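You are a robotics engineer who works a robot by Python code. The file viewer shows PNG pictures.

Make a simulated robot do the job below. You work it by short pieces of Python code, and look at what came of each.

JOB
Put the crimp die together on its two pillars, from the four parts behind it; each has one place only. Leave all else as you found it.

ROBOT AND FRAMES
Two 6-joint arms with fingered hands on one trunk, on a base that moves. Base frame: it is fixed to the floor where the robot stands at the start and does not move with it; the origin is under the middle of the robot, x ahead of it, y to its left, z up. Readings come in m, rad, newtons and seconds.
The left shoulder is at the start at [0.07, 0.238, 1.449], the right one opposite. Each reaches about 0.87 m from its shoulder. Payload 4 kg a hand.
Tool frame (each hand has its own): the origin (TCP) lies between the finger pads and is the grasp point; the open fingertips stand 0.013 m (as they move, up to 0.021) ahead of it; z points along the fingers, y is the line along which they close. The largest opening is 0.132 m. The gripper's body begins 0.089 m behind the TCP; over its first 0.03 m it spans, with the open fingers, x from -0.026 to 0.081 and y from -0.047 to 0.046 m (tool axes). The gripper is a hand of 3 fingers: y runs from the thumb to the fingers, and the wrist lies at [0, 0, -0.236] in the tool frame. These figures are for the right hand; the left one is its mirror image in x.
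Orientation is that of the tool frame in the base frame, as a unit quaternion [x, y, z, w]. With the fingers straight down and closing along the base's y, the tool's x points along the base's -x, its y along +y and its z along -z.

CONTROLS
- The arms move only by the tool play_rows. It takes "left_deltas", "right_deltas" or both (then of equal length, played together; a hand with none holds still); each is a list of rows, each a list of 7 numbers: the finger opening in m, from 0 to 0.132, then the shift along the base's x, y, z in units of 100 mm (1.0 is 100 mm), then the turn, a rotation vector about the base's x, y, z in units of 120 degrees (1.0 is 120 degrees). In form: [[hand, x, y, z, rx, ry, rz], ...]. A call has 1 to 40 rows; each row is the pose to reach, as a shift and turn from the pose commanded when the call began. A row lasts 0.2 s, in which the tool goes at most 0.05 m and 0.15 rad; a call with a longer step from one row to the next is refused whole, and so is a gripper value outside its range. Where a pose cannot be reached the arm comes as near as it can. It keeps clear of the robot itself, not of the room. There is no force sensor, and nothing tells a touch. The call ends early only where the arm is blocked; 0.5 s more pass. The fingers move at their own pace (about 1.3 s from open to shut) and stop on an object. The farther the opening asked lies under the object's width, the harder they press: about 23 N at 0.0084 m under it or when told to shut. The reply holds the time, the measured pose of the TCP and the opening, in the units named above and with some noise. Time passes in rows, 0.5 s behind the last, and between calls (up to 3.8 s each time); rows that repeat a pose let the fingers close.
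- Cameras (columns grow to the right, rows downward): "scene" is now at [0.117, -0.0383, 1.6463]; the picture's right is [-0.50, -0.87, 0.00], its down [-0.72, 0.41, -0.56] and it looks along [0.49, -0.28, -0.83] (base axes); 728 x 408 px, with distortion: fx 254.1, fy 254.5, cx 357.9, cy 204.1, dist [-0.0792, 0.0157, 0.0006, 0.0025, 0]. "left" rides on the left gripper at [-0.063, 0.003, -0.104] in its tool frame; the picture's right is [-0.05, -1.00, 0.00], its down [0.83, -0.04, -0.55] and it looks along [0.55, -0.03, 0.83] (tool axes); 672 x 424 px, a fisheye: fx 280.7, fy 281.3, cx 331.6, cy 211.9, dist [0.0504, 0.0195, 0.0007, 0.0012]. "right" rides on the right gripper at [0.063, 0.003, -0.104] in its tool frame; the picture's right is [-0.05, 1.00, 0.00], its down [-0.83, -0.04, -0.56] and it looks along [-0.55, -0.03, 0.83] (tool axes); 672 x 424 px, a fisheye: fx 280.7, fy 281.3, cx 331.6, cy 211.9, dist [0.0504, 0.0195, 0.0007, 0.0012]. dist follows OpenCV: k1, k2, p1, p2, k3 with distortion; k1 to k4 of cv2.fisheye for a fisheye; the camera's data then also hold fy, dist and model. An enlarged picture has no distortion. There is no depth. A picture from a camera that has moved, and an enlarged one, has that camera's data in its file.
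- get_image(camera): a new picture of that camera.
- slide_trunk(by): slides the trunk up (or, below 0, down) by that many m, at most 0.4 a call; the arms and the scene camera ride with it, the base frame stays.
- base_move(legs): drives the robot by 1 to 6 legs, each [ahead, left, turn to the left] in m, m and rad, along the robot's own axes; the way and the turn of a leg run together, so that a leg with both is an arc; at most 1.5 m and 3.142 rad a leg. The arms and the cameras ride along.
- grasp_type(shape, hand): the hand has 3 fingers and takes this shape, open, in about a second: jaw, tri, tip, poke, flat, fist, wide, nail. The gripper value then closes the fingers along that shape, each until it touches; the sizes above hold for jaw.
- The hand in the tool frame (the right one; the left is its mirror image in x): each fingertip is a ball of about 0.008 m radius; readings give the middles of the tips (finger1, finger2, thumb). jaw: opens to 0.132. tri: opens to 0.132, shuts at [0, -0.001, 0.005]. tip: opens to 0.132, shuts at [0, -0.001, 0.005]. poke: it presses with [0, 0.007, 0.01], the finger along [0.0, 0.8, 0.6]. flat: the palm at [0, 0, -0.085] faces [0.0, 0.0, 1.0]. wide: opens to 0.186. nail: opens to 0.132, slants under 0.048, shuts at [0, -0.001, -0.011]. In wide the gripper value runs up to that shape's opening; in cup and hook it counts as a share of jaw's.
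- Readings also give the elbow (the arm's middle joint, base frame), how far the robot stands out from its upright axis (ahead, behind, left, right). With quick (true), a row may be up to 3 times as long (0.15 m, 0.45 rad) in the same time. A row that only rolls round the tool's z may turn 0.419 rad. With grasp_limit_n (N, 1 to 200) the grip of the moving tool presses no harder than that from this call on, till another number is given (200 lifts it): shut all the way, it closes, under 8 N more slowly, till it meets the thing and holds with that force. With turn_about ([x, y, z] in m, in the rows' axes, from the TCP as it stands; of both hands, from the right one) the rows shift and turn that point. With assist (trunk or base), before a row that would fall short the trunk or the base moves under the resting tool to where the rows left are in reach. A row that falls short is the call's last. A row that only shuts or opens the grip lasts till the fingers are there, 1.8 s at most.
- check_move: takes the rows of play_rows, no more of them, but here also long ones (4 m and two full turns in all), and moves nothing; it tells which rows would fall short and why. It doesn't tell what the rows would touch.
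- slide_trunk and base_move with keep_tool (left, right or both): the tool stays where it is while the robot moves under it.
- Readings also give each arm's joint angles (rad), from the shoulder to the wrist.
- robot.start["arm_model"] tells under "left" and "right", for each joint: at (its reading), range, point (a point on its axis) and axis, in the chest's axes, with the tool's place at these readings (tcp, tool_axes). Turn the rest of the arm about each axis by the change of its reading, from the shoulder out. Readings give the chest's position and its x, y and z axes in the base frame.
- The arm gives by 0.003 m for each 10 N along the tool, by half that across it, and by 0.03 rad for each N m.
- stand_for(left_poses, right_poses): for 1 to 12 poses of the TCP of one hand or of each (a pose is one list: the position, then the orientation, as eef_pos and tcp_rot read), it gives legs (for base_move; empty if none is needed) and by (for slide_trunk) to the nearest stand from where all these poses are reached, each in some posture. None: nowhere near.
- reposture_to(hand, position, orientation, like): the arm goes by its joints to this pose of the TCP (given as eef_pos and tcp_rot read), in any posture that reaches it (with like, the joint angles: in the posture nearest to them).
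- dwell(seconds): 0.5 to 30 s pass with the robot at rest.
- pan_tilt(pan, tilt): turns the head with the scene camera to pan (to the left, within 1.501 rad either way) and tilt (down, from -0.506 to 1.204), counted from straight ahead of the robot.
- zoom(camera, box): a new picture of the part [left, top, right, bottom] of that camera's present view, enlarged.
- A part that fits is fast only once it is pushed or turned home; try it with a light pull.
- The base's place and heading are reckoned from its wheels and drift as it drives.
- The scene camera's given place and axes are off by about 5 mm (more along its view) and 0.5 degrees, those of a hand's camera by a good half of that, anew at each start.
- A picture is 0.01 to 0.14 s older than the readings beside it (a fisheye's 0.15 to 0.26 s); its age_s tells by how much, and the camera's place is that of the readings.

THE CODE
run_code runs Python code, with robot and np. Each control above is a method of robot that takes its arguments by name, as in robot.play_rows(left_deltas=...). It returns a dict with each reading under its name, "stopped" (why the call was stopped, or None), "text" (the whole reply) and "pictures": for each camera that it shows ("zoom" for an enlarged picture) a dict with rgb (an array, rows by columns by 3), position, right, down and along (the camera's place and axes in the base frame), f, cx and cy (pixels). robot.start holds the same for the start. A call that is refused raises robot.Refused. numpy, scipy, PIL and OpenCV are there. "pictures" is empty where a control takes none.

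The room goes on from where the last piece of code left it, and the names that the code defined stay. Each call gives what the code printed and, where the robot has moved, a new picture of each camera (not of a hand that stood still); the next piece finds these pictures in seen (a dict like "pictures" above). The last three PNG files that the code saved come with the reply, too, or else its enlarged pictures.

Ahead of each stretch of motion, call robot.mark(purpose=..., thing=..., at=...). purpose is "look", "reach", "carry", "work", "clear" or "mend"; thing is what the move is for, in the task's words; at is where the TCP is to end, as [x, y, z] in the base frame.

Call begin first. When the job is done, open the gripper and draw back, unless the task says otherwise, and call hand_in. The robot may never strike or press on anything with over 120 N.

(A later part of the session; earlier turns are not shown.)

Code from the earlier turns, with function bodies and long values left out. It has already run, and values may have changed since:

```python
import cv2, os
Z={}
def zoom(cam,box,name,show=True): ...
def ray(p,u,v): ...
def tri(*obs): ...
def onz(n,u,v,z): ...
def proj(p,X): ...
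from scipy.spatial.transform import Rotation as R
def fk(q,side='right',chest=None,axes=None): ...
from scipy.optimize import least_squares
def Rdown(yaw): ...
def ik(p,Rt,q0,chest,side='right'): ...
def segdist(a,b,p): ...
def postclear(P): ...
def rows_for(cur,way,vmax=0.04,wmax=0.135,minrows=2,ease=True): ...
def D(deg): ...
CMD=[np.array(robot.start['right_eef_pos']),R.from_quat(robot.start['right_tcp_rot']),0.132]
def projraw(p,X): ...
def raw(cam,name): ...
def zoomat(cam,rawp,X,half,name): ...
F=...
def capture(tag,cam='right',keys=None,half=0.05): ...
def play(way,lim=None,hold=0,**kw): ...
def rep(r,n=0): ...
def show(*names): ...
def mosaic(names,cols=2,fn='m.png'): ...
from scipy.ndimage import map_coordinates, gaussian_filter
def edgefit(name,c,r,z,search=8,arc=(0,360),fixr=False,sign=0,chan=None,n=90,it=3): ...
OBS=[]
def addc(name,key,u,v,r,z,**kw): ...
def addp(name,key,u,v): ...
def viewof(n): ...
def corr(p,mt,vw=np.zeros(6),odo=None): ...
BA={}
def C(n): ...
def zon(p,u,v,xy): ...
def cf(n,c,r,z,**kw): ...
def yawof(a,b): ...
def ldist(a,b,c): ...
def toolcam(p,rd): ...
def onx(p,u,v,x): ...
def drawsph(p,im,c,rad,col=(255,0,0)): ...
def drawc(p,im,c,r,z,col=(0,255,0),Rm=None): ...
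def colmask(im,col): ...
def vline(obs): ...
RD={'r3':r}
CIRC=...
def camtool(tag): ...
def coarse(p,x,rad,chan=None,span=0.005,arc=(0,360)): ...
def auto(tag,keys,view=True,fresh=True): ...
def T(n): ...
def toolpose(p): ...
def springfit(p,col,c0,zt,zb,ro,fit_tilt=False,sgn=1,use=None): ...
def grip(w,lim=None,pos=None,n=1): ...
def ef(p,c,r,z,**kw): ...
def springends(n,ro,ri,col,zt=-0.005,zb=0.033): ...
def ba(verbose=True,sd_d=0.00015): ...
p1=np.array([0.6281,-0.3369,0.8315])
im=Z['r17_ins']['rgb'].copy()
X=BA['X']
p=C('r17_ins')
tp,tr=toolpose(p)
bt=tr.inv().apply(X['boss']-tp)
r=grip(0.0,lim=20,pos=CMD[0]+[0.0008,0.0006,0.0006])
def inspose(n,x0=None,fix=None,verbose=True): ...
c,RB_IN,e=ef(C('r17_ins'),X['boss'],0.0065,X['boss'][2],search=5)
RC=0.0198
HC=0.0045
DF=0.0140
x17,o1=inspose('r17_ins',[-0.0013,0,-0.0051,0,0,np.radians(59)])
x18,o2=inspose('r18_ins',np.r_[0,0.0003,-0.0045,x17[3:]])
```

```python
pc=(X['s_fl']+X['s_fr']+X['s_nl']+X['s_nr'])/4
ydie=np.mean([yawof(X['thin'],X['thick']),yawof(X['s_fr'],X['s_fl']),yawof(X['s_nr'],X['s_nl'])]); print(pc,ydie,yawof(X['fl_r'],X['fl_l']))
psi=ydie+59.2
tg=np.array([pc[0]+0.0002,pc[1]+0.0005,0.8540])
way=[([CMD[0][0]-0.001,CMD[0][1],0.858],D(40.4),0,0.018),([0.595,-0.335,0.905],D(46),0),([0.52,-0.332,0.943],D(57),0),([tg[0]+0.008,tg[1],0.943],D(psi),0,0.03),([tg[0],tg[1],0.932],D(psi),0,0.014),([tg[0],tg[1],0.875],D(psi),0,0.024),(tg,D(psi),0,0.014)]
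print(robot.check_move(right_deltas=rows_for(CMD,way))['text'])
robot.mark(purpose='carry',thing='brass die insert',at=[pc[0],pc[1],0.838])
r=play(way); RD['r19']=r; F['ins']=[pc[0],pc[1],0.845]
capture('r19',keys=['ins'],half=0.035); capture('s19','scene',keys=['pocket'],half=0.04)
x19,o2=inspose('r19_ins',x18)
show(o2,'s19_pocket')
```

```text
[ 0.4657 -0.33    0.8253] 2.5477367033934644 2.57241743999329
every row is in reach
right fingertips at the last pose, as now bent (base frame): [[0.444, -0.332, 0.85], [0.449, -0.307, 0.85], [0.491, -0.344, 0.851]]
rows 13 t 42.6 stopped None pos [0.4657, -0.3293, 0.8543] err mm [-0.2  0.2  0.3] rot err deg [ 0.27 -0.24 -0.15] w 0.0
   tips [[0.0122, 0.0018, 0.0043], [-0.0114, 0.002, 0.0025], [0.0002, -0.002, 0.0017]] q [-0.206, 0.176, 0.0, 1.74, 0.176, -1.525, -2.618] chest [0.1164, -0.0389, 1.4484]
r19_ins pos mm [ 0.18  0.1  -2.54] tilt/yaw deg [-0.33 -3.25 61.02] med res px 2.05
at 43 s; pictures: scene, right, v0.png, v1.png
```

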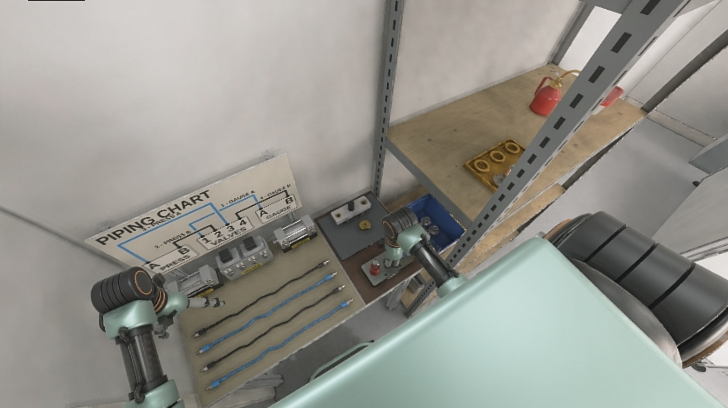

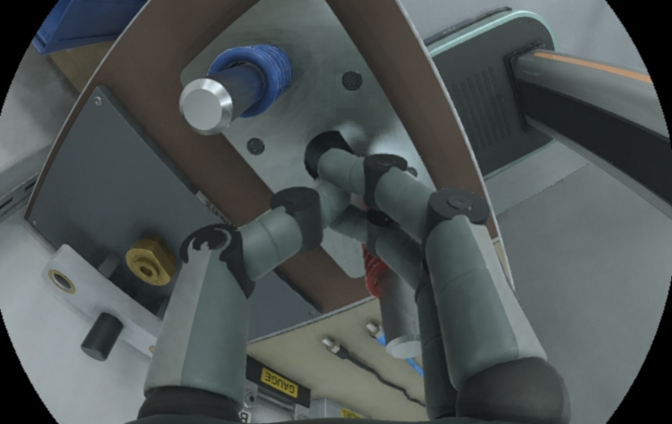

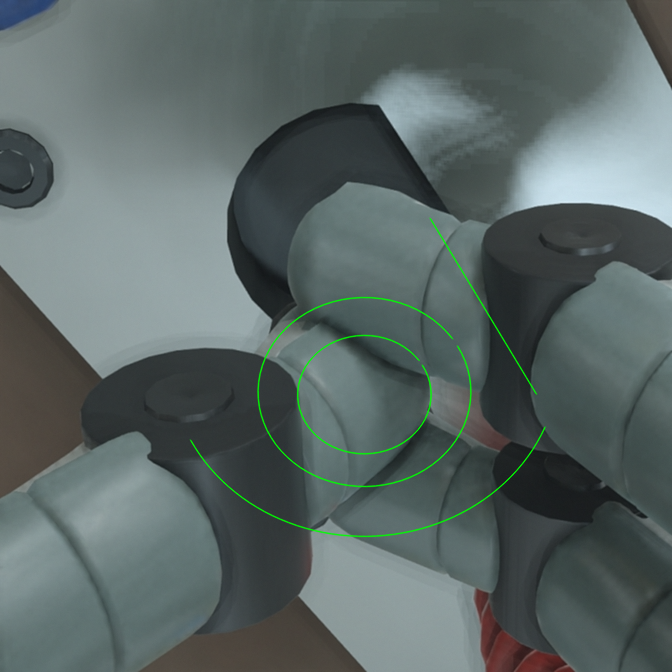

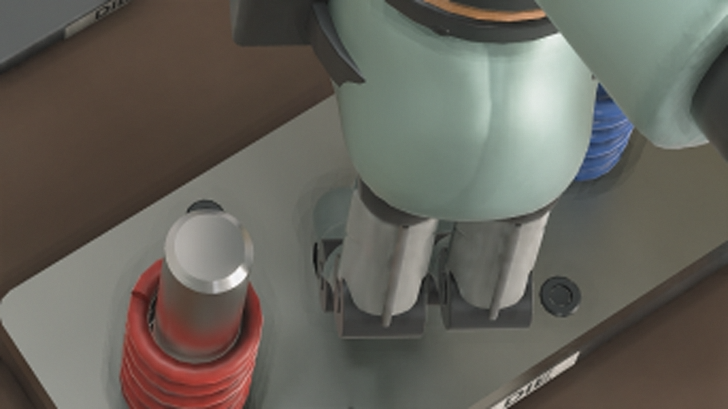

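```python
F['ins']=[0.6293,-0.3354,0.825]
capture('r19',keys=['ins'],half=0.04); capture('s19','scene',keys=['ins'],half=0.04)
auto('r19',['s_nr','s_fr','thin','bigb','m_nr'],view=False)
ba(False); X=BA['X']
ims=[]
for n in('r19_ins','s19_ins','s10_pocket'):
    p=C(n); im=Z[n]['rgb'].copy(); drawc(p,im,X['boss'],0.0105,X['boss'][2]); drawc(p,im,X['boss'],0.0198,X['if_l'][2]); ims.append(im)
print(RD['r18']['text'])
show(ims[0],ims[1],'s16_ins')
```

```text
s_nr d mm [-0.91 -0.85] r 4.82 res 0.03 True
s_fr d mm [-2.41 -1.07] r 4.85 res 0.03 True
thin d mm [-2.53 -0.02] r 4.72 res 0.00 True
bigb d mm [-5.29 -1.77] r 14.44 res 0.16 False
m_nr d mm [-3.85  0.76] r 2.86 res 0.03 True
mount(tool) mm [-2.41 -1.91  0.6 ] deg [-0.   -0.07 -0.27] +- [0.06 0.09 0.12]
rms 0.38 []
time: 39.7
left_eef_pos: [0.5486, 0.2361, 0.9622]
left_tcp_rot: [0.001, 1.0, 0.001, -0.001]
left_grip_width: 0.1317
left_shape: jaw
left_fingertips: [[-0.0117, 0.074, 0.0048], [0.0114, 0.0744, 0.0047], [-0.0001, -0.075, 0.0036]]
left_joint angles: [0.07, 0.143, 0.0, 1.805, 0.148, -1.871, 1.606]
left_elbow: [0.2359, 0.2424, 1.1354]
right_eef_pos: [0.6291, -0.3356, 0.8326]
right_tcp_rot: [-0.345, 0.939, -0.001, 0.002]
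right_grip_width: 0.0335
right_shape: jaw
right_fingertips: [[0.0119, 0.0196, 0.0046], [-0.0122, 0.0269, 0.0053], [0.0003, -0.0272, 0.0038]]
right_joint angles: [0.36, 0.112, 0.0, 1.012, 0.108, -1.37, -2.335]
right_elbow: [0.3244, -0.3152, 1.1619]
right joints allow a turn about the tool's z of: [5.236, -0.524]
trunk travel left (down, up): [-0.894, 0.046]
robot x, y, heading: [0.1131, -0.0429, 0.001]
stands out: [0.568, 0.256, 0.361, 0.357]
chest position: [0.1162, -0.0416, 1.4483]
chest axes: [[1.0, -0.0006, -0.0023], [0.0006, 1.0, 0.0001], [0.0023, -0.0001, 1.0]]
head pan, tilt: [-0.524, 0.97]
at 43 s; pictures: v0.png, v1.png, v2.png
```

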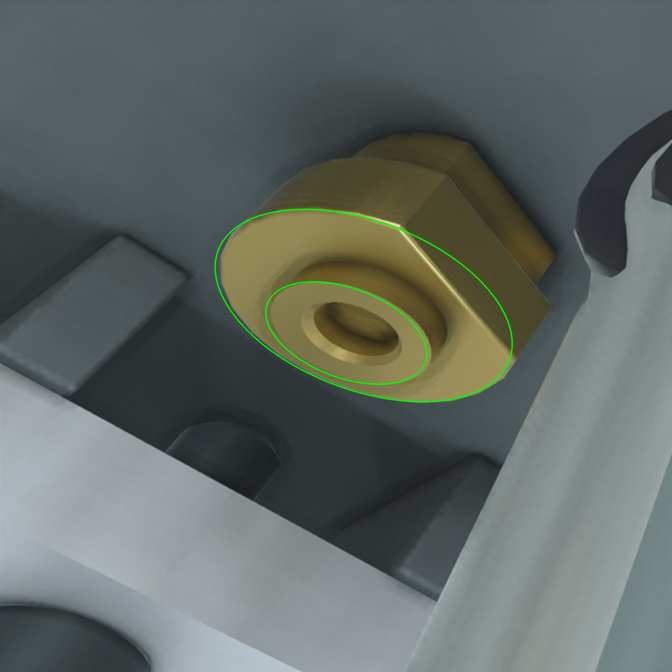

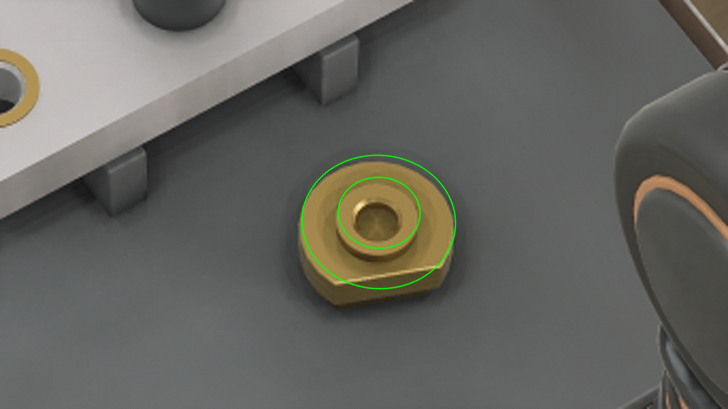

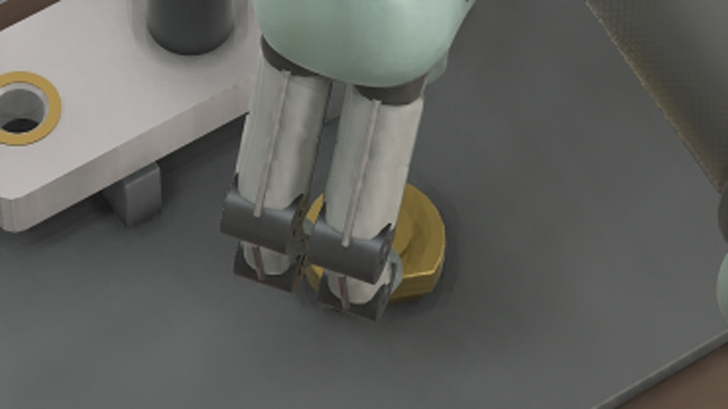

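```python
def tipgap(rd,x):
    Rm=R.from_euler('z',x[5]).as_matrix(); out=[]
    for c in rd['right_fingertips']:
        l=Rm.T@(np.array(c)-x[:3]); rad=np.hypot(l[0],l[1])
        out.append(l[0]-0.014 if (l[0]>0 and abs(l[1])<0.014) else rad-0.0199)
    return (np.array(out)*1e3).round(1)
print('insert: tip centre to surface',tipgap(RD['r18'],x18))
def circR(rd):
    P=np.array(rd['right_fingertips'])[:,:2]; A=2*(P[1:]-P[0]); b=(P[1:]**2).sum(1)-(P[0]**2).sum(); c=np.linalg.solve(A,b); return np.linalg.norm(P[0]-c)*1e3
for k in('r6','r7','r8','r9'): print(k,round(circR(RD[k])-15.1,1))
for k in('r12','r13','r14','r15'): print(k,round(circR(RD[k])-12.6,1))
ims=[]
for n,k in(('r18_ins','r18'),('r6_red','r6'),('r7_red','r7'),('r13_blue','r13')):
    im=Z[n]['rgb'].copy()
    for c in RD[k]['right_fingertips']: drawsph(T(n),im,np.array(c),0.008)
    ims.append(im)
mosaic(ims)
```

```text
insert: tip centre to surface [8.6 9.7 7.4]
r6 6.7
r7 5.6
r8 5.4
r9 5.5
r12 6.8
r13 5.8
r14 6.0
r15 6.0
at 43 s; pictures: m.png
```

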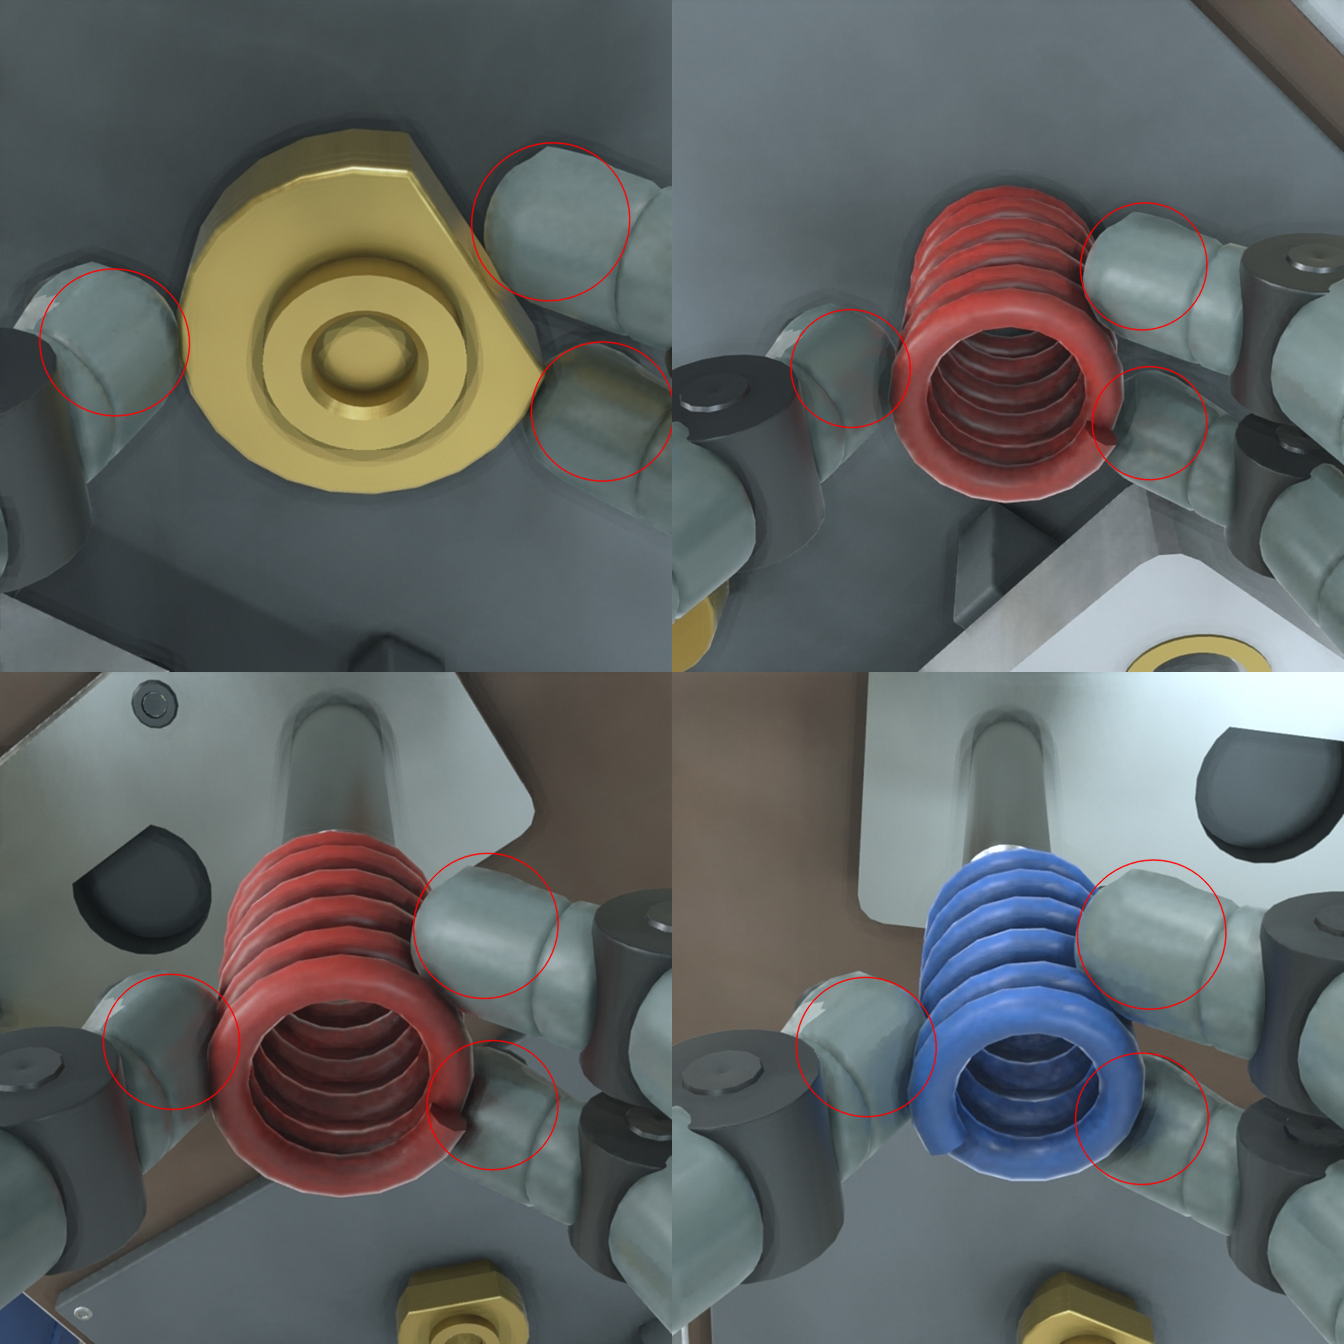

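```python
p1=np.array([0.6289,-0.3363,0.8308])
robot.mark(purpose='mend',thing='brass die insert',at=[0.6293,-0.3355,0.8315])
c0=CMD[0].copy()
r=play([([c0[0],c0[1],0.928],D(psi),0.035,0.032),([c0[0]+0.025,c0[1],0.943],D(psi-3),0.04,0.03),([0.595,-0.335,0.915],D(45),0.05),([p1[0],p1[1],0.875],D(40.4),0.05,0.03),(p1+[0,0,0.014],D(40.4),0.05,0.016),(p1,D(40.4),0.05,0.008)])
RD['r20']=r; F['ins']=[0.6293,-0.3354,0.83]
capture('r20',keys=['ins'],half=0.035)
Z['_t']=T('r20_ins'); c=coarse(Z['_t'],np.array([0,0,-0.005]),0.0105)
x20,o=inspose('r20_ins',np.r_[c,x17[3:]])
show(o)
```

```text
rows 13 t 45.7 stopped None pos [0.6284, -0.3391, 0.8306] err mm [-0.5 -2.8 -0.2] rot err deg [-0.28 -0.23  0.2 ] w 0.0486
   tips [[0.0122, 0.0336, 0.0064], [-0.012, 0.033, 0.0057], [0.0006, -0.0344, 0.0036]] q [0.356, 0.113, 0.0, 1.009, 0.105, -1.36, -2.339] chest [0.1166, -0.0409, 1.4492]
r20_ins pos mm [-1.75  0.61 -6.38] tilt/yaw deg [-0.45 -0.14 59.04] med res px 0.04
at 46 s; pictures: scene, right, v0.png
```

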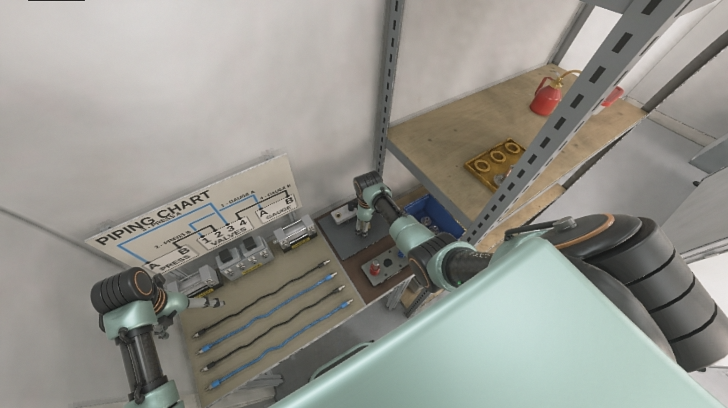

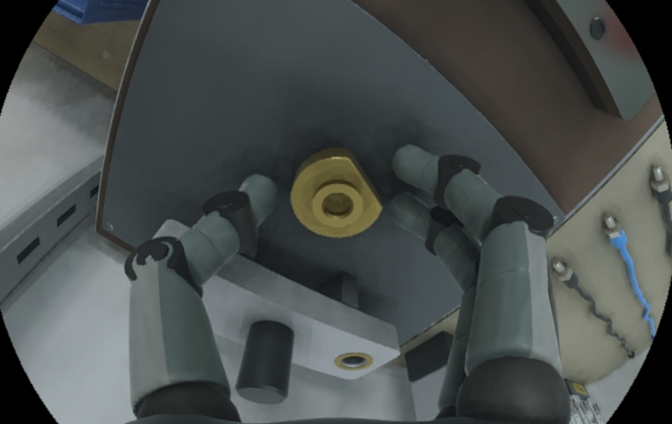

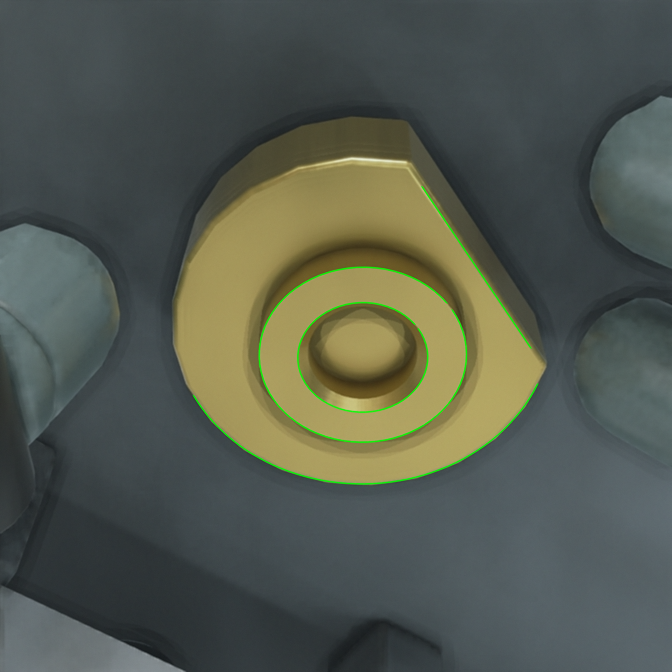

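```python
r=grip(0.0,lim=200,pos=CMD[0]+[0.0009,0.0011,0.0004],n=6); RD['r21']=r
capture('r21',keys=['ins'],half=0.035)
c=coarse(T('r21_ins'),np.array([0,0,-0.0055]),0.0105)
x21,o=inspose('r21_ins',np.r_[c,x17[3:]])
print(tipgap(r,x21))
for c in r['right_fingertips']: drawsph(T('r21_ins'),o,np.array(c),0.008)
show(o)
```

```text
rows 7 t 47.7 stopped None pos [0.6296, -0.3366, 0.83] err mm [-0.2 -1.4 -1.2] rot err deg [-0.28 -0.23  0.2 ] w 0.0307
   tips [[0.0122, 0.0188, 0.0049], [-0.0118, 0.024, 0.0054], [-0.0002, -0.0247, 0.0043]] q [0.358, 0.11, 0.0, 1.005, 0.101, -1.358, -2.339] chest [0.1169, -0.0409, 1.4492]
r21_ins pos mm [-0.37  0.86 -6.62] tilt/yaw deg [ 0.31  0.56 58.68] med res px 0.03
[7.9 5.9 5.7]
at 48 s; pictures: scene, right, v0.png
```

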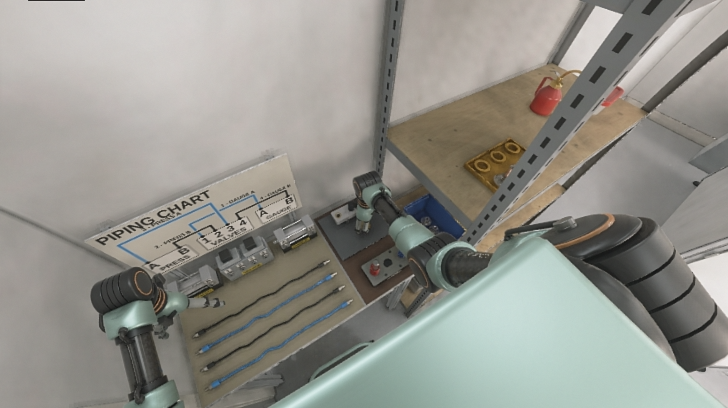

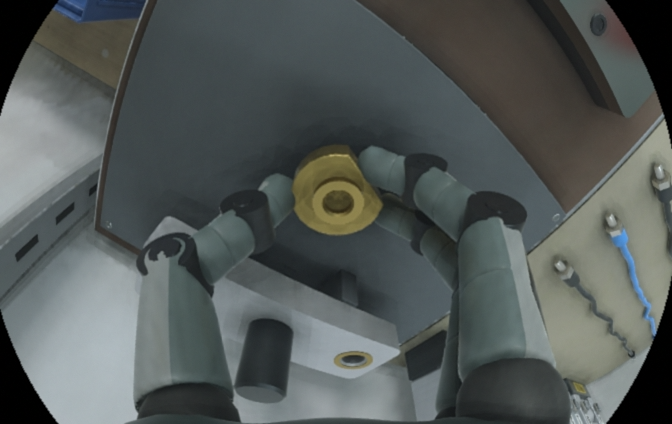

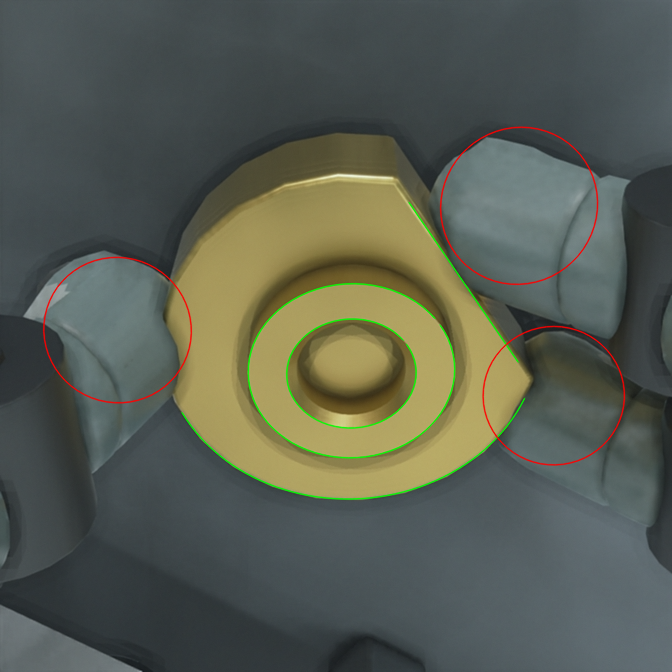

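```python
robot.mark(purpose='carry',thing='brass die insert',at=[pc[0],pc[1],0.838])
r=play([(CMD[0]+[-0.001,0,0.028],D(40.4),0,0.008)]); RD['r22']=r; F['ins']=[0.6285,-0.3354,0.857]
capture('r22',keys=['ins'],half=0.035)
c=coarse(T('r22_ins'),x21[:3],0.0105)
x22,o=inspose('r22_ins',np.r_[c,x21[3:]])
print(tipgap(r,x22))
show(o)
```

```text
rows 5 t 49.0 stopped None pos [0.6286, -0.3357, 0.8598] err mm [-0.2 -0.5  0.6] rot err deg [-0.31 -0.48  0.2 ] w 0.0294
   tips [[0.0129, 0.0174, 0.0045], [-0.0118, 0.024, 0.0054], [0.0005, -0.0242, 0.004]] q [0.326, 0.119, 0.0, 1.145, 0.108, -1.464, -2.327] chest [0.1169, -0.041, 1.4492]
r22_ins pos mm [-0.52  1.19 -6.61] tilt/yaw deg [ 0.49  1.14 58.59] med res px 0.23
[6.8 5.5 5.5]
at 49 s; pictures: scene, right, v0.png
```

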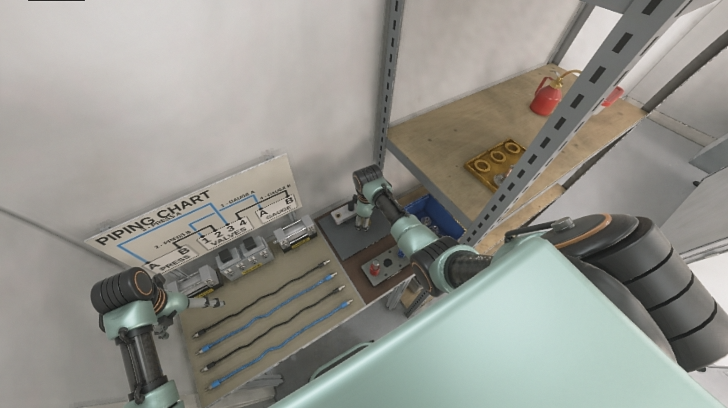

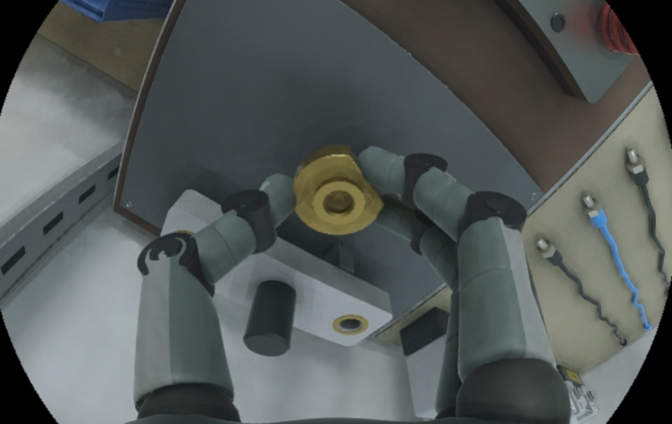

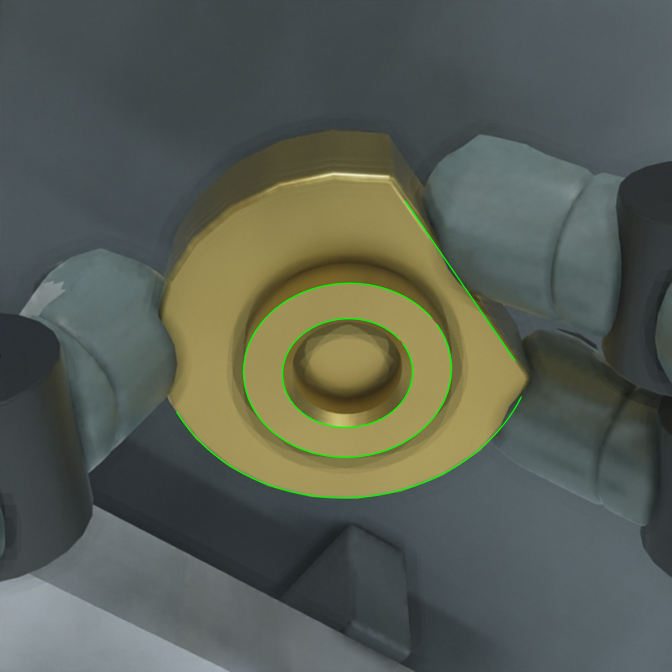

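```python
psi=ydie+58.6
off=D(psi).apply([-0.0002,0.0011,0])
tg=np.array([pc[0]-off[0]+0.0002,pc[1]-off[1]+0.0003,0.8505])
way=[([0.595,-0.335,0.905],D(46),0,0.035),([0.52,-0.332,0.943],D(57),0,0.035),([tg[0]+0.008,tg[1],0.943],D(psi),0,0.03),([tg[0],tg[1],0.932],D(psi),0,0.014),([tg[0],tg[1],0.872],D(psi),0,0.024),(tg,D(psi),0,0.014)]
r=play(way); RD['r23']=r; F['ins']=[pc[0],pc[1],0.845]
capture('r23',keys=['ins'],half=0.035); capture('s23','scene',keys=['pocket'],half=0.04)
c=coarse(T('r23_ins'),x22[:3],0.0105)
x23,o2=inspose('r23_ins',np.r_[c,x22[3:]])
auto('r23',['s_nr','s_fr','thin','m_nr'])
show(o2,'s23_pocket')
```

```text
rows 12 t 51.8 stopped None pos [0.4664, -0.3316, 0.8526] err mm [-0.3 -1.2  2.1] rot err deg [-0.08 -0.31 -0.38] w 0.0295
   tips [[0.0129, 0.0174, 0.0045], [-0.0118, 0.024, 0.0054], [0.0005, -0.0242, 0.004]] q [-0.201, 0.178, 0.0, 1.726, 0.175, -1.515, -2.606] chest [0.1167, -0.0405, 1.448]
r23_ins pos mm [-0.81  1.2  -6.28] tilt/yaw deg [ 0.67  1.46 58.79] med res px 0.25
s_nr d mm [0.2  0.03] r 4.95 res 0.03 True
s_fr d mm [0.29 0.09] r 5.00 res 0.03 True
thin d mm [0.23 0.14] r 5.01 res 0.00 True
m_nr d mm [ 0.76 -0.12] r 2.94 res 0.03 True
at 52 s; pictures: scene, right, auto.png, v0.png, v1.png
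```

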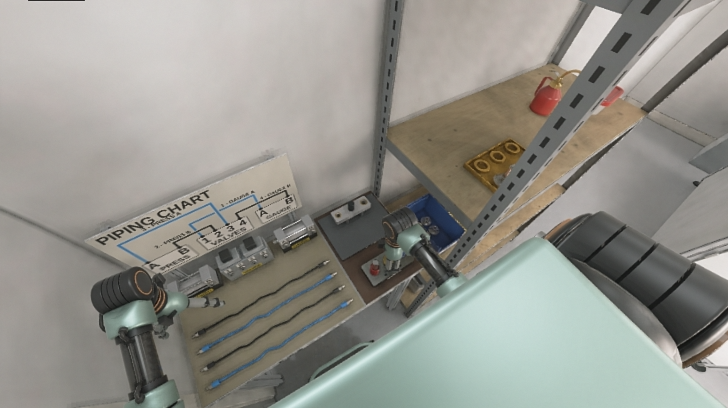

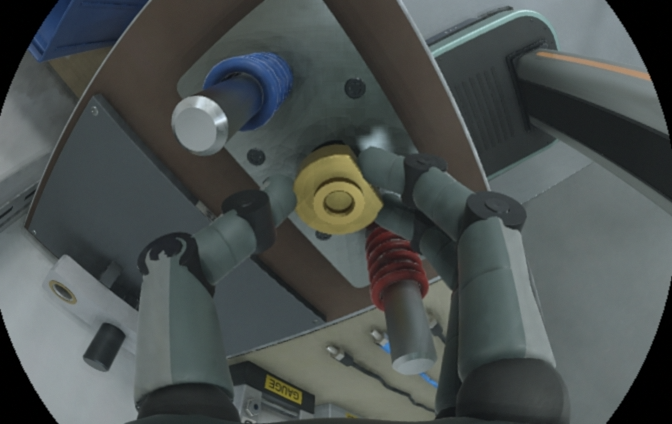

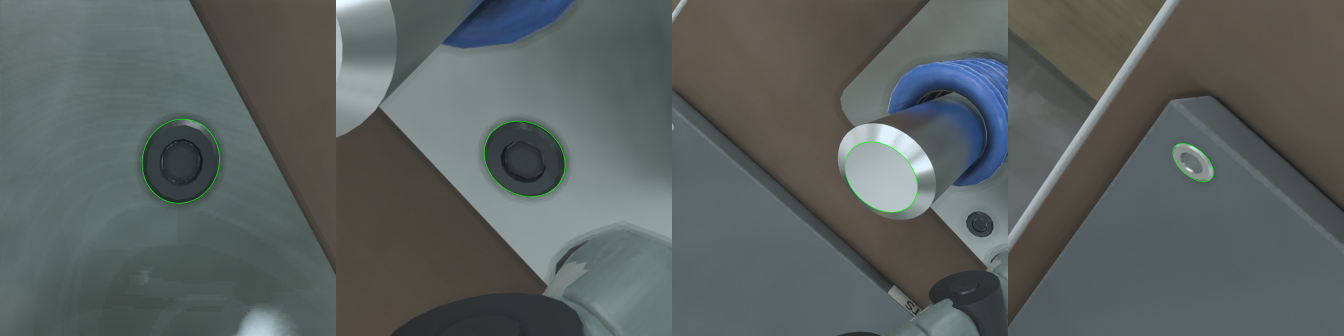

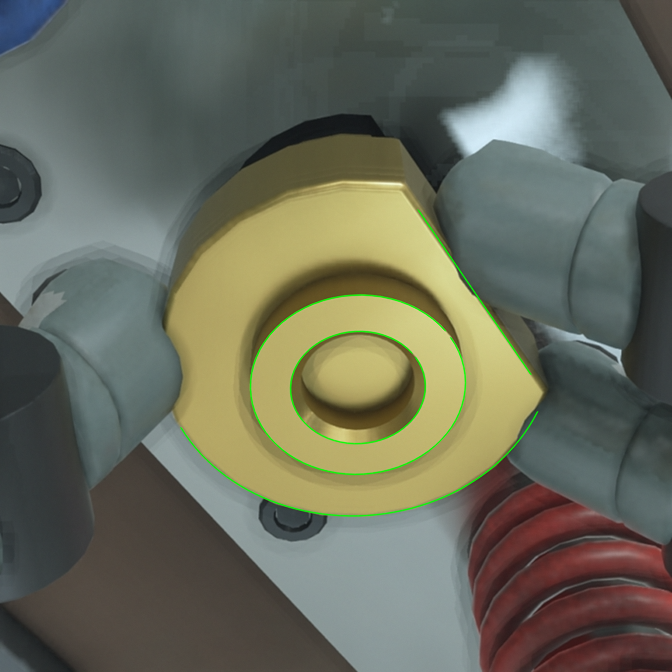

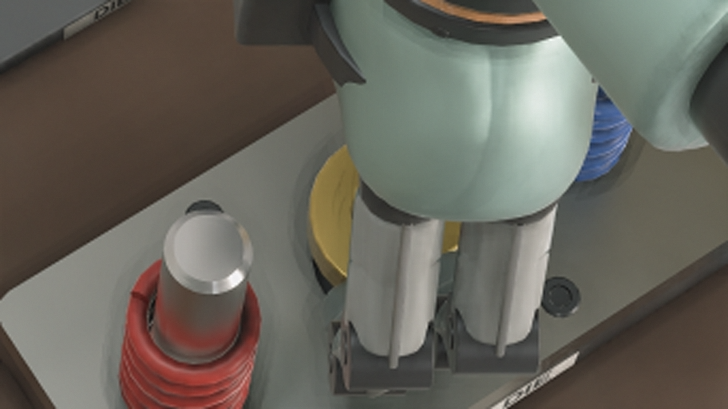

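```python
addp('r23_ins','fl_r',371,115)
ba(False); X=BA['X']; print(BA['vw']['r23'])
def inspose(n,x0,verbose=True,par=None):
    p=T(n); ims=gaussian_filter(p['rgb'].astype(float),(1,1,0)); x=np.array(x0,float)
    def model(x,P=None):
        rb,ri,rc,hc,df,rl,hl=IP if P is None else P
        Rm=(R.from_rotvec([x[3],x[4],0])*R.from_euler('z',x[5])).as_matrix(); yaw=np.degrees(x[5])
        def arc(r,z,a0,a1,n): t=np.radians(np.linspace(a0,a1,n)); return np.c_[r*np.cos(t),r*np.sin(t),np.full(n,z)]
        s=np.linspace(-0.011,0.011,30)
        out=[arc(rb,0,0,355,72),arc(ri,0,0,355,60),arc(rc,hc,140-yaw,245-yaw,60),np.c_[np.full(30,df),s,np.full(30,hc)],arc(rl,hl,-45-yaw,8-yaw,40)]
        return [o@Rm.T+x[:3] for o in out]
    for search in(10,5,3,3):
        E=[];N=[]
        for P in model(x):
            a=proj(p,P); tg=np.gradient(a,axis=0); nn=np.c_[tg[:,1],-tg[:,0]]; nn/=np.linalg.norm(nn,axis=1)[:,None]
            s=np.arange(-search,search+.01,0.25); xy=a[:,None]+s[None,:,None]*nn[:,None]
            prof=np.stack([map_coordinates(ims[...,j],[xy[...,1],xy[...,0]],order=1,mode='nearest') for j in range(3)],-1)
            g=gaussian_filter(np.linalg.norm(np.gradient(prof,axis=1),axis=2),(0,2)); j=g.argmax(1); E.append(xy[np.arange(len(a)),j]);N.append(nn)
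        E=np.vstack(E);N=np.vstack(N)
        if par:
            so=least_squares(lambda y:np.sum((proj(p,np.vstack(model(x,np.r_[IP[:5],IP[5],y])))-E)*N,1),IP[6:],loss='cauchy',f_scale=0.5,x_scale=1e-3); IP[6]=so.x[0]
        else:
            so=least_squares(lambda y:np.sum((proj(p,np.vstack(model(y)))-E)*N,1),x,loss='cauchy',f_scale=0.7,x_scale=[1e-3]*3+[1e-2]*3); x=so.x
    o=p['rgb'].copy()
    for P in model(x): cv2.polylines(o,[np.int32(proj(p,P)*16)],False,(0,255,0),1,cv2.LINE_AA,4)
    if verbose: print(n,'pos mm',(x[:3]*1e3).round(2),'tilt/yaw deg',np.degrees(x[3:]).round(2),'med res px',np.median(np.abs(so.fun)).round(2))
    return x,o
IP=np.array([0.0105,RB_IN,RC,HC,DF,0.0199,0.0155])
x17b,_=inspose('r17_ins',x17,par=True); print(IP)
for n,x in(('r17_ins',x17),('r20_ins',x20),('r21_ins',x21),('r22_ins',x22)): inspose(n,x)
x23,o2=inspose('r23_ins',x23)
def insworld(n,x):
    tp,tr=toolpose(C(n)); Rm=tr*R.from_rotvec([x[3],x[4],0])*R.from_euler('z',x[5]); top=tp+tr.apply(x[:3])
    nrm=Rm.apply([1,0,0]); ax=Rm.apply([0,0,1]); return tp,top,top+ax*0.0262,ax,np.degrees(np.arctan2(nrm[1],nrm[0]))%360-180
pc=(X['s_fl']+X['s_fr']+X['s_nl']+X['s_nr'])/4
tp,top,bot,ax,yw=insworld('r23_ins',x23); print('tcp',tp,'top',top,'bottom',bot,'axis',ax,'yaw',yw,'pocket',pc,ydie)
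print(insworld('r17_ins',inspose('r17_ins',x17,False)[0]))
p=C('r23_ins'); drawc(p,o2,pc,0.01625,0.8249,(255,0,255)); show(o2)
```

```text
mount(tool) mm [-2.37 -1.9   0.59] deg [-0.02 -0.07 -0.26] +- [0.05 0.09 0.12]
rms 0.37 []
[-0.     -0.0001 -0.0001  0.0012  0.001  -0.0005]
r17_ins pos mm [-1.35  0.01 -5.03] tilt/yaw deg [-0.09 -0.05 58.72] med res px 0.75
[0.0105 0.0066 0.0198 0.0045 0.014  0.0199 0.0151]
r17_ins pos mm [-1.35 -0.12 -5.05] tilt/yaw deg [-0.07 -0.14 58.71] med res px 0.23
r20_ins pos mm [-1.76  0.63 -6.38] tilt/yaw deg [-0.43 -0.22 59.05] med res px 0.24
r21_ins pos mm [-0.37  0.88 -6.63] tilt/yaw deg [ 0.3   0.5  58.68] med res px 0.24
r22_ins pos mm [-0.5   1.21 -6.65] tilt/yaw deg [ 0.47  1.11 58.6 ] med res px 0.24
r23_ins pos mm [-0.67  1.22 -6.5 ] tilt/yaw deg [ 0.66  1.61 59.03] med res px 0.25
tcp [ 0.4656 -0.3318  0.8526] top [ 0.4649 -0.3307  0.8591] bottom [ 0.4649 -0.3315  0.8329] axis [ 0.0028 -0.031  -0.9995] yaw 1.7748094860261006 pocket [ 0.4656 -0.3302  0.8251] 2.5477367033934644
(array([ 0.6282, -0.3362,  0.8318]), array([ 0.6293, -0.3354,  0.8369]), array([ 0.6294, -0.3353,  0.8107]), array([ 0.004 ,  0.0031, -1.    ]), np.float64(-18.45689349140244))
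at 52 s; pictures: v0.png
```

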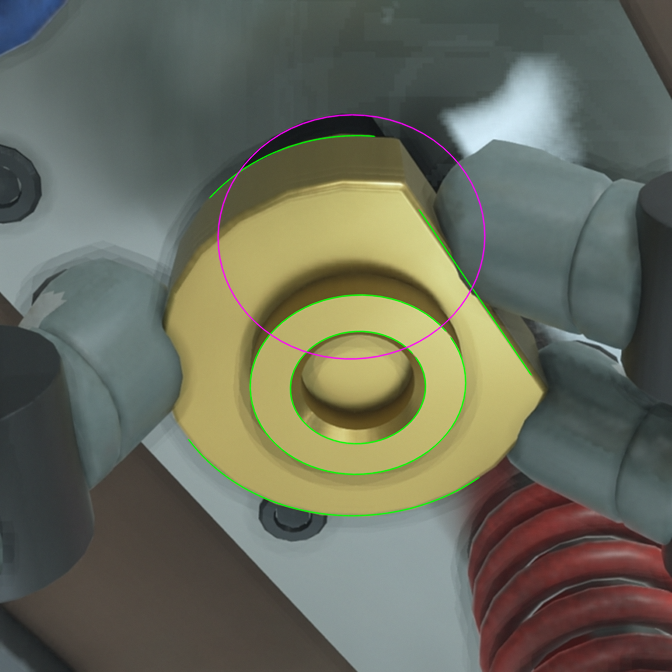

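```python
ims=[]
for n,x in(('r20_ins',x20),('r21_ins',x21),('r22_ins',x22),('r23_ins',x23)):
    xx,o=inspose(n,x,False); ims.append(cv2.resize(o[90:330,130:470],None,fx=2,fy=2,interpolation=cv2.INTER_CUBIC))
mosaic(ims)
```

```text
at 52 s; pictures: m.png
```

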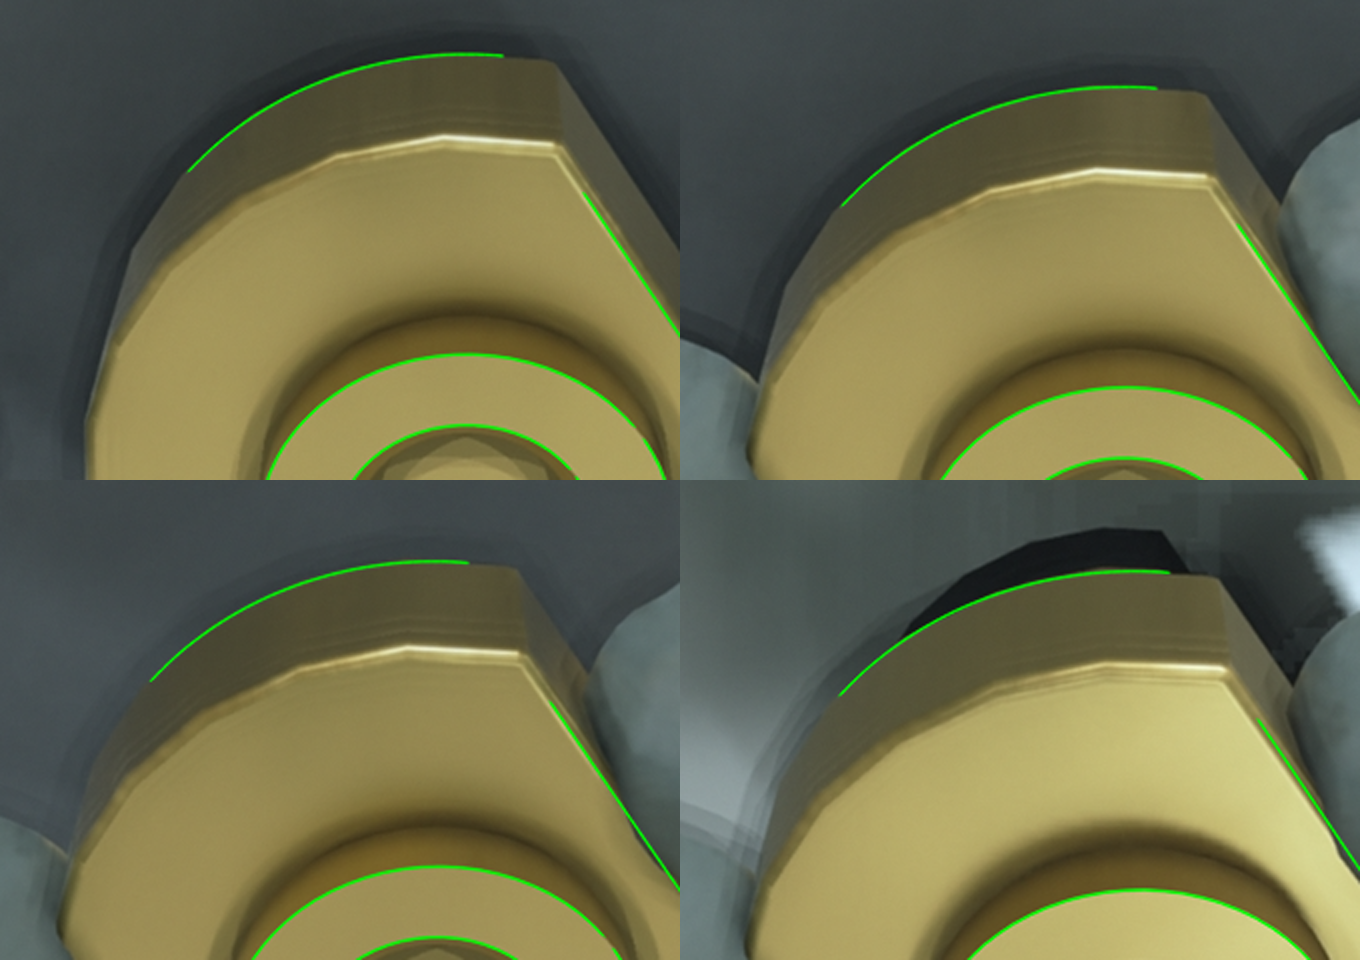

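```python
def align(n,x,zbot,level=True):
    tp,top,bot,ax,yw=insworld(n,x)
    dR=R.from_rotvec([-ax[1],ax[0],np.radians(ydie-yw)]) if level else R.identity()
    ntp=np.r_[pc[:2],zbot]+dR.apply(tp-bot)
    print('bottom off mm',((bot-pc)*1e3).round(2),'lean deg',np.degrees(ax[:2]).round(2),'yaw off',round(yw-ydie,2),'-> move',((ntp-tp)*1e3).round(2))
    return CMD[0]+ntp-tp,dR*CMD[1]
p1,Q1=align('r23_ins',x23,0.8272)
r=play([(p1,Q1,0,0.004)]); RD['r24']=r; F['ins']=[pc[0],pc[1],0.843]
capture('r24',keys=['ins'],half=0.035)
x24,o2=inspose('r24_ins',x23)
auto('r24',['s_nr','s_fr','thin','m_nr'],view=False)
ba(False); X=BA['X']; pc=(X['s_fl']+X['s_fr']+X['s_nl']+X['s_nr'])/4
align('r24_ins',x24,0.8272)
show(o2)
```

```text
bottom off mm [-0.65 -1.3   7.8 ] lean deg [ 0.16 -1.78] yaw off -0.77 -> move [ 0.71  0.69 -5.77]
rows 2 t 52.7 stopped None pos [0.4674, -0.3309, 0.8465] err mm [-0.1 -1.2  1.8] rot err deg [-0.13 -0.25 -0.08] w 0.0295
   tips [[0.0129, 0.0174, 0.0045], [-0.0118, 0.024, 0.0054], [0.0005, -0.0242, 0.004]] q [-0.195, 0.194, 0.0, 1.698, 0.22, -1.497, -2.63] chest [0.1166, -0.0407, 1.448]
r24_ins pos mm [-0.7   1.12 -6.39] tilt/yaw deg [ 0.6   1.61 59.04] med res px 0.24
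s_nr d mm [-0.06  1.45] r 4.94 res 0.03 True
s_fr d mm [-0.18  1.46] r 4.98 res 0.03 True
thin d mm [0.03 1.5 ] r 4.97 res 0.00 True
m_nr d mm [-0.47  1.64] r 2.92 res 0.03 True
mount(tool) mm [-2.23 -1.77  0.32] deg [-0.02 -0.09 -0.24] +- [0.05 0.09 0.12]
rms 0.37 []
bottom off mm [0.5  0.32 0.99] lean deg [-0.09 -0.04] yaw off 0.24 -> move [-0.54 -0.33  0.82]
at 53 s; pictures: scene, right, v0.png
```

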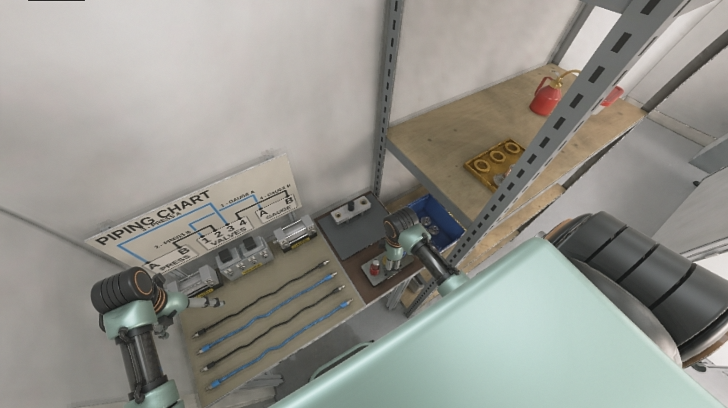

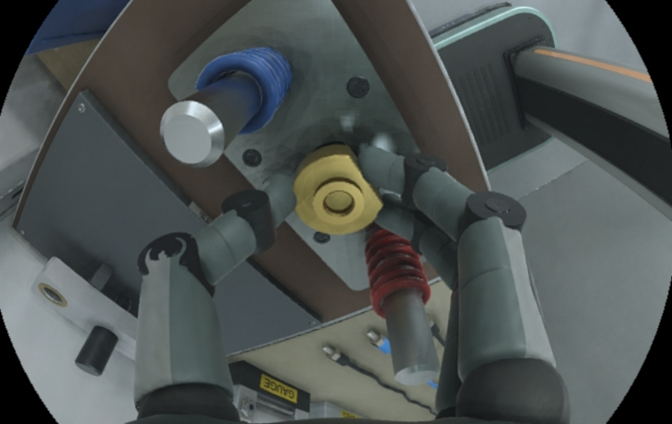

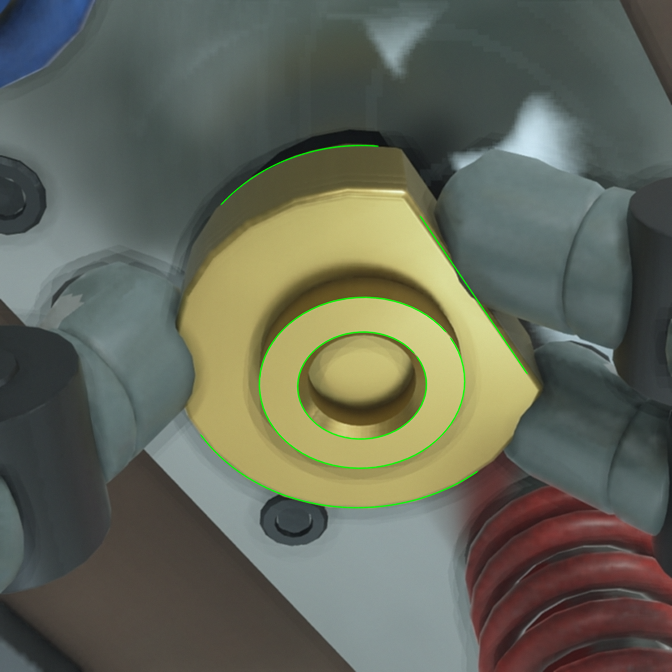

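```python
p1=CMD[0]+[-0.0005,-0.0003,0]; Q1=R.from_euler('z',-0.2,degrees=True)*CMD[1]
r=play([(p1+[0,0,-0.001],Q1,0,0.0012),(p1+[0,0,-0.0075],Q1,0,0.0025)]); RD['r25']=r; F['ins']=[pc[0],pc[1],0.838]
capture('r25',keys=['ins'],half=0.035)
x25,o2=inspose('r25_ins',x24)
auto('r25',['s_nr','s_fr','thin','m_nr'],view=False)
ba(False); X=BA['X']; pc=(X['s_fl']+X['s_fr']+X['s_nl']+X['s_nr'])/4
align('r25_ins',x25,0.8272)
show(o2)
```

```text
rows 5 t 54.0 stopped None pos [0.4675, -0.3313, 0.8381] err mm [ 0.5 -1.3  0.9] rot err deg [-0.13 -0.25  0.12] w 0.0295
   tips [[0.0129, 0.0174, 0.0045], [-0.0118, 0.024, 0.0054], [0.0005, -0.0242, 0.004]] q [-0.188, 0.188, 0.0, 1.667, 0.215, -1.475, -2.635] chest [0.1164, -0.0406, 1.448]
r25_ins pos mm [-0.65  1.2  -6.56] tilt/yaw deg [ 0.56  1.69 58.85] med res px 0.25
s_nr d mm [-0.58  0.52] r 5.02 res 0.03 True
s_fr d mm [0.38 0.54] r 5.08 res 0.04 True
thin d mm [0.82 0.15] r 5.23 res 0.00 True
m_nr d mm [ 1.47 -0.79] r 2.99 res 0.03 True
mount(tool) mm [-2.2  -1.83  0.28] deg [-0.02 -0.09 -0.25] +- [0.05 0.08 0.11]
rms 0.36 []
bottom off mm [ 0.5   0.33 -6.87] lean deg [-0.21 -0.07] yaw off 0.46 -> move [-0.58 -0.37  8.53]
at 54 s; pictures: scene, right, v0.png
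```

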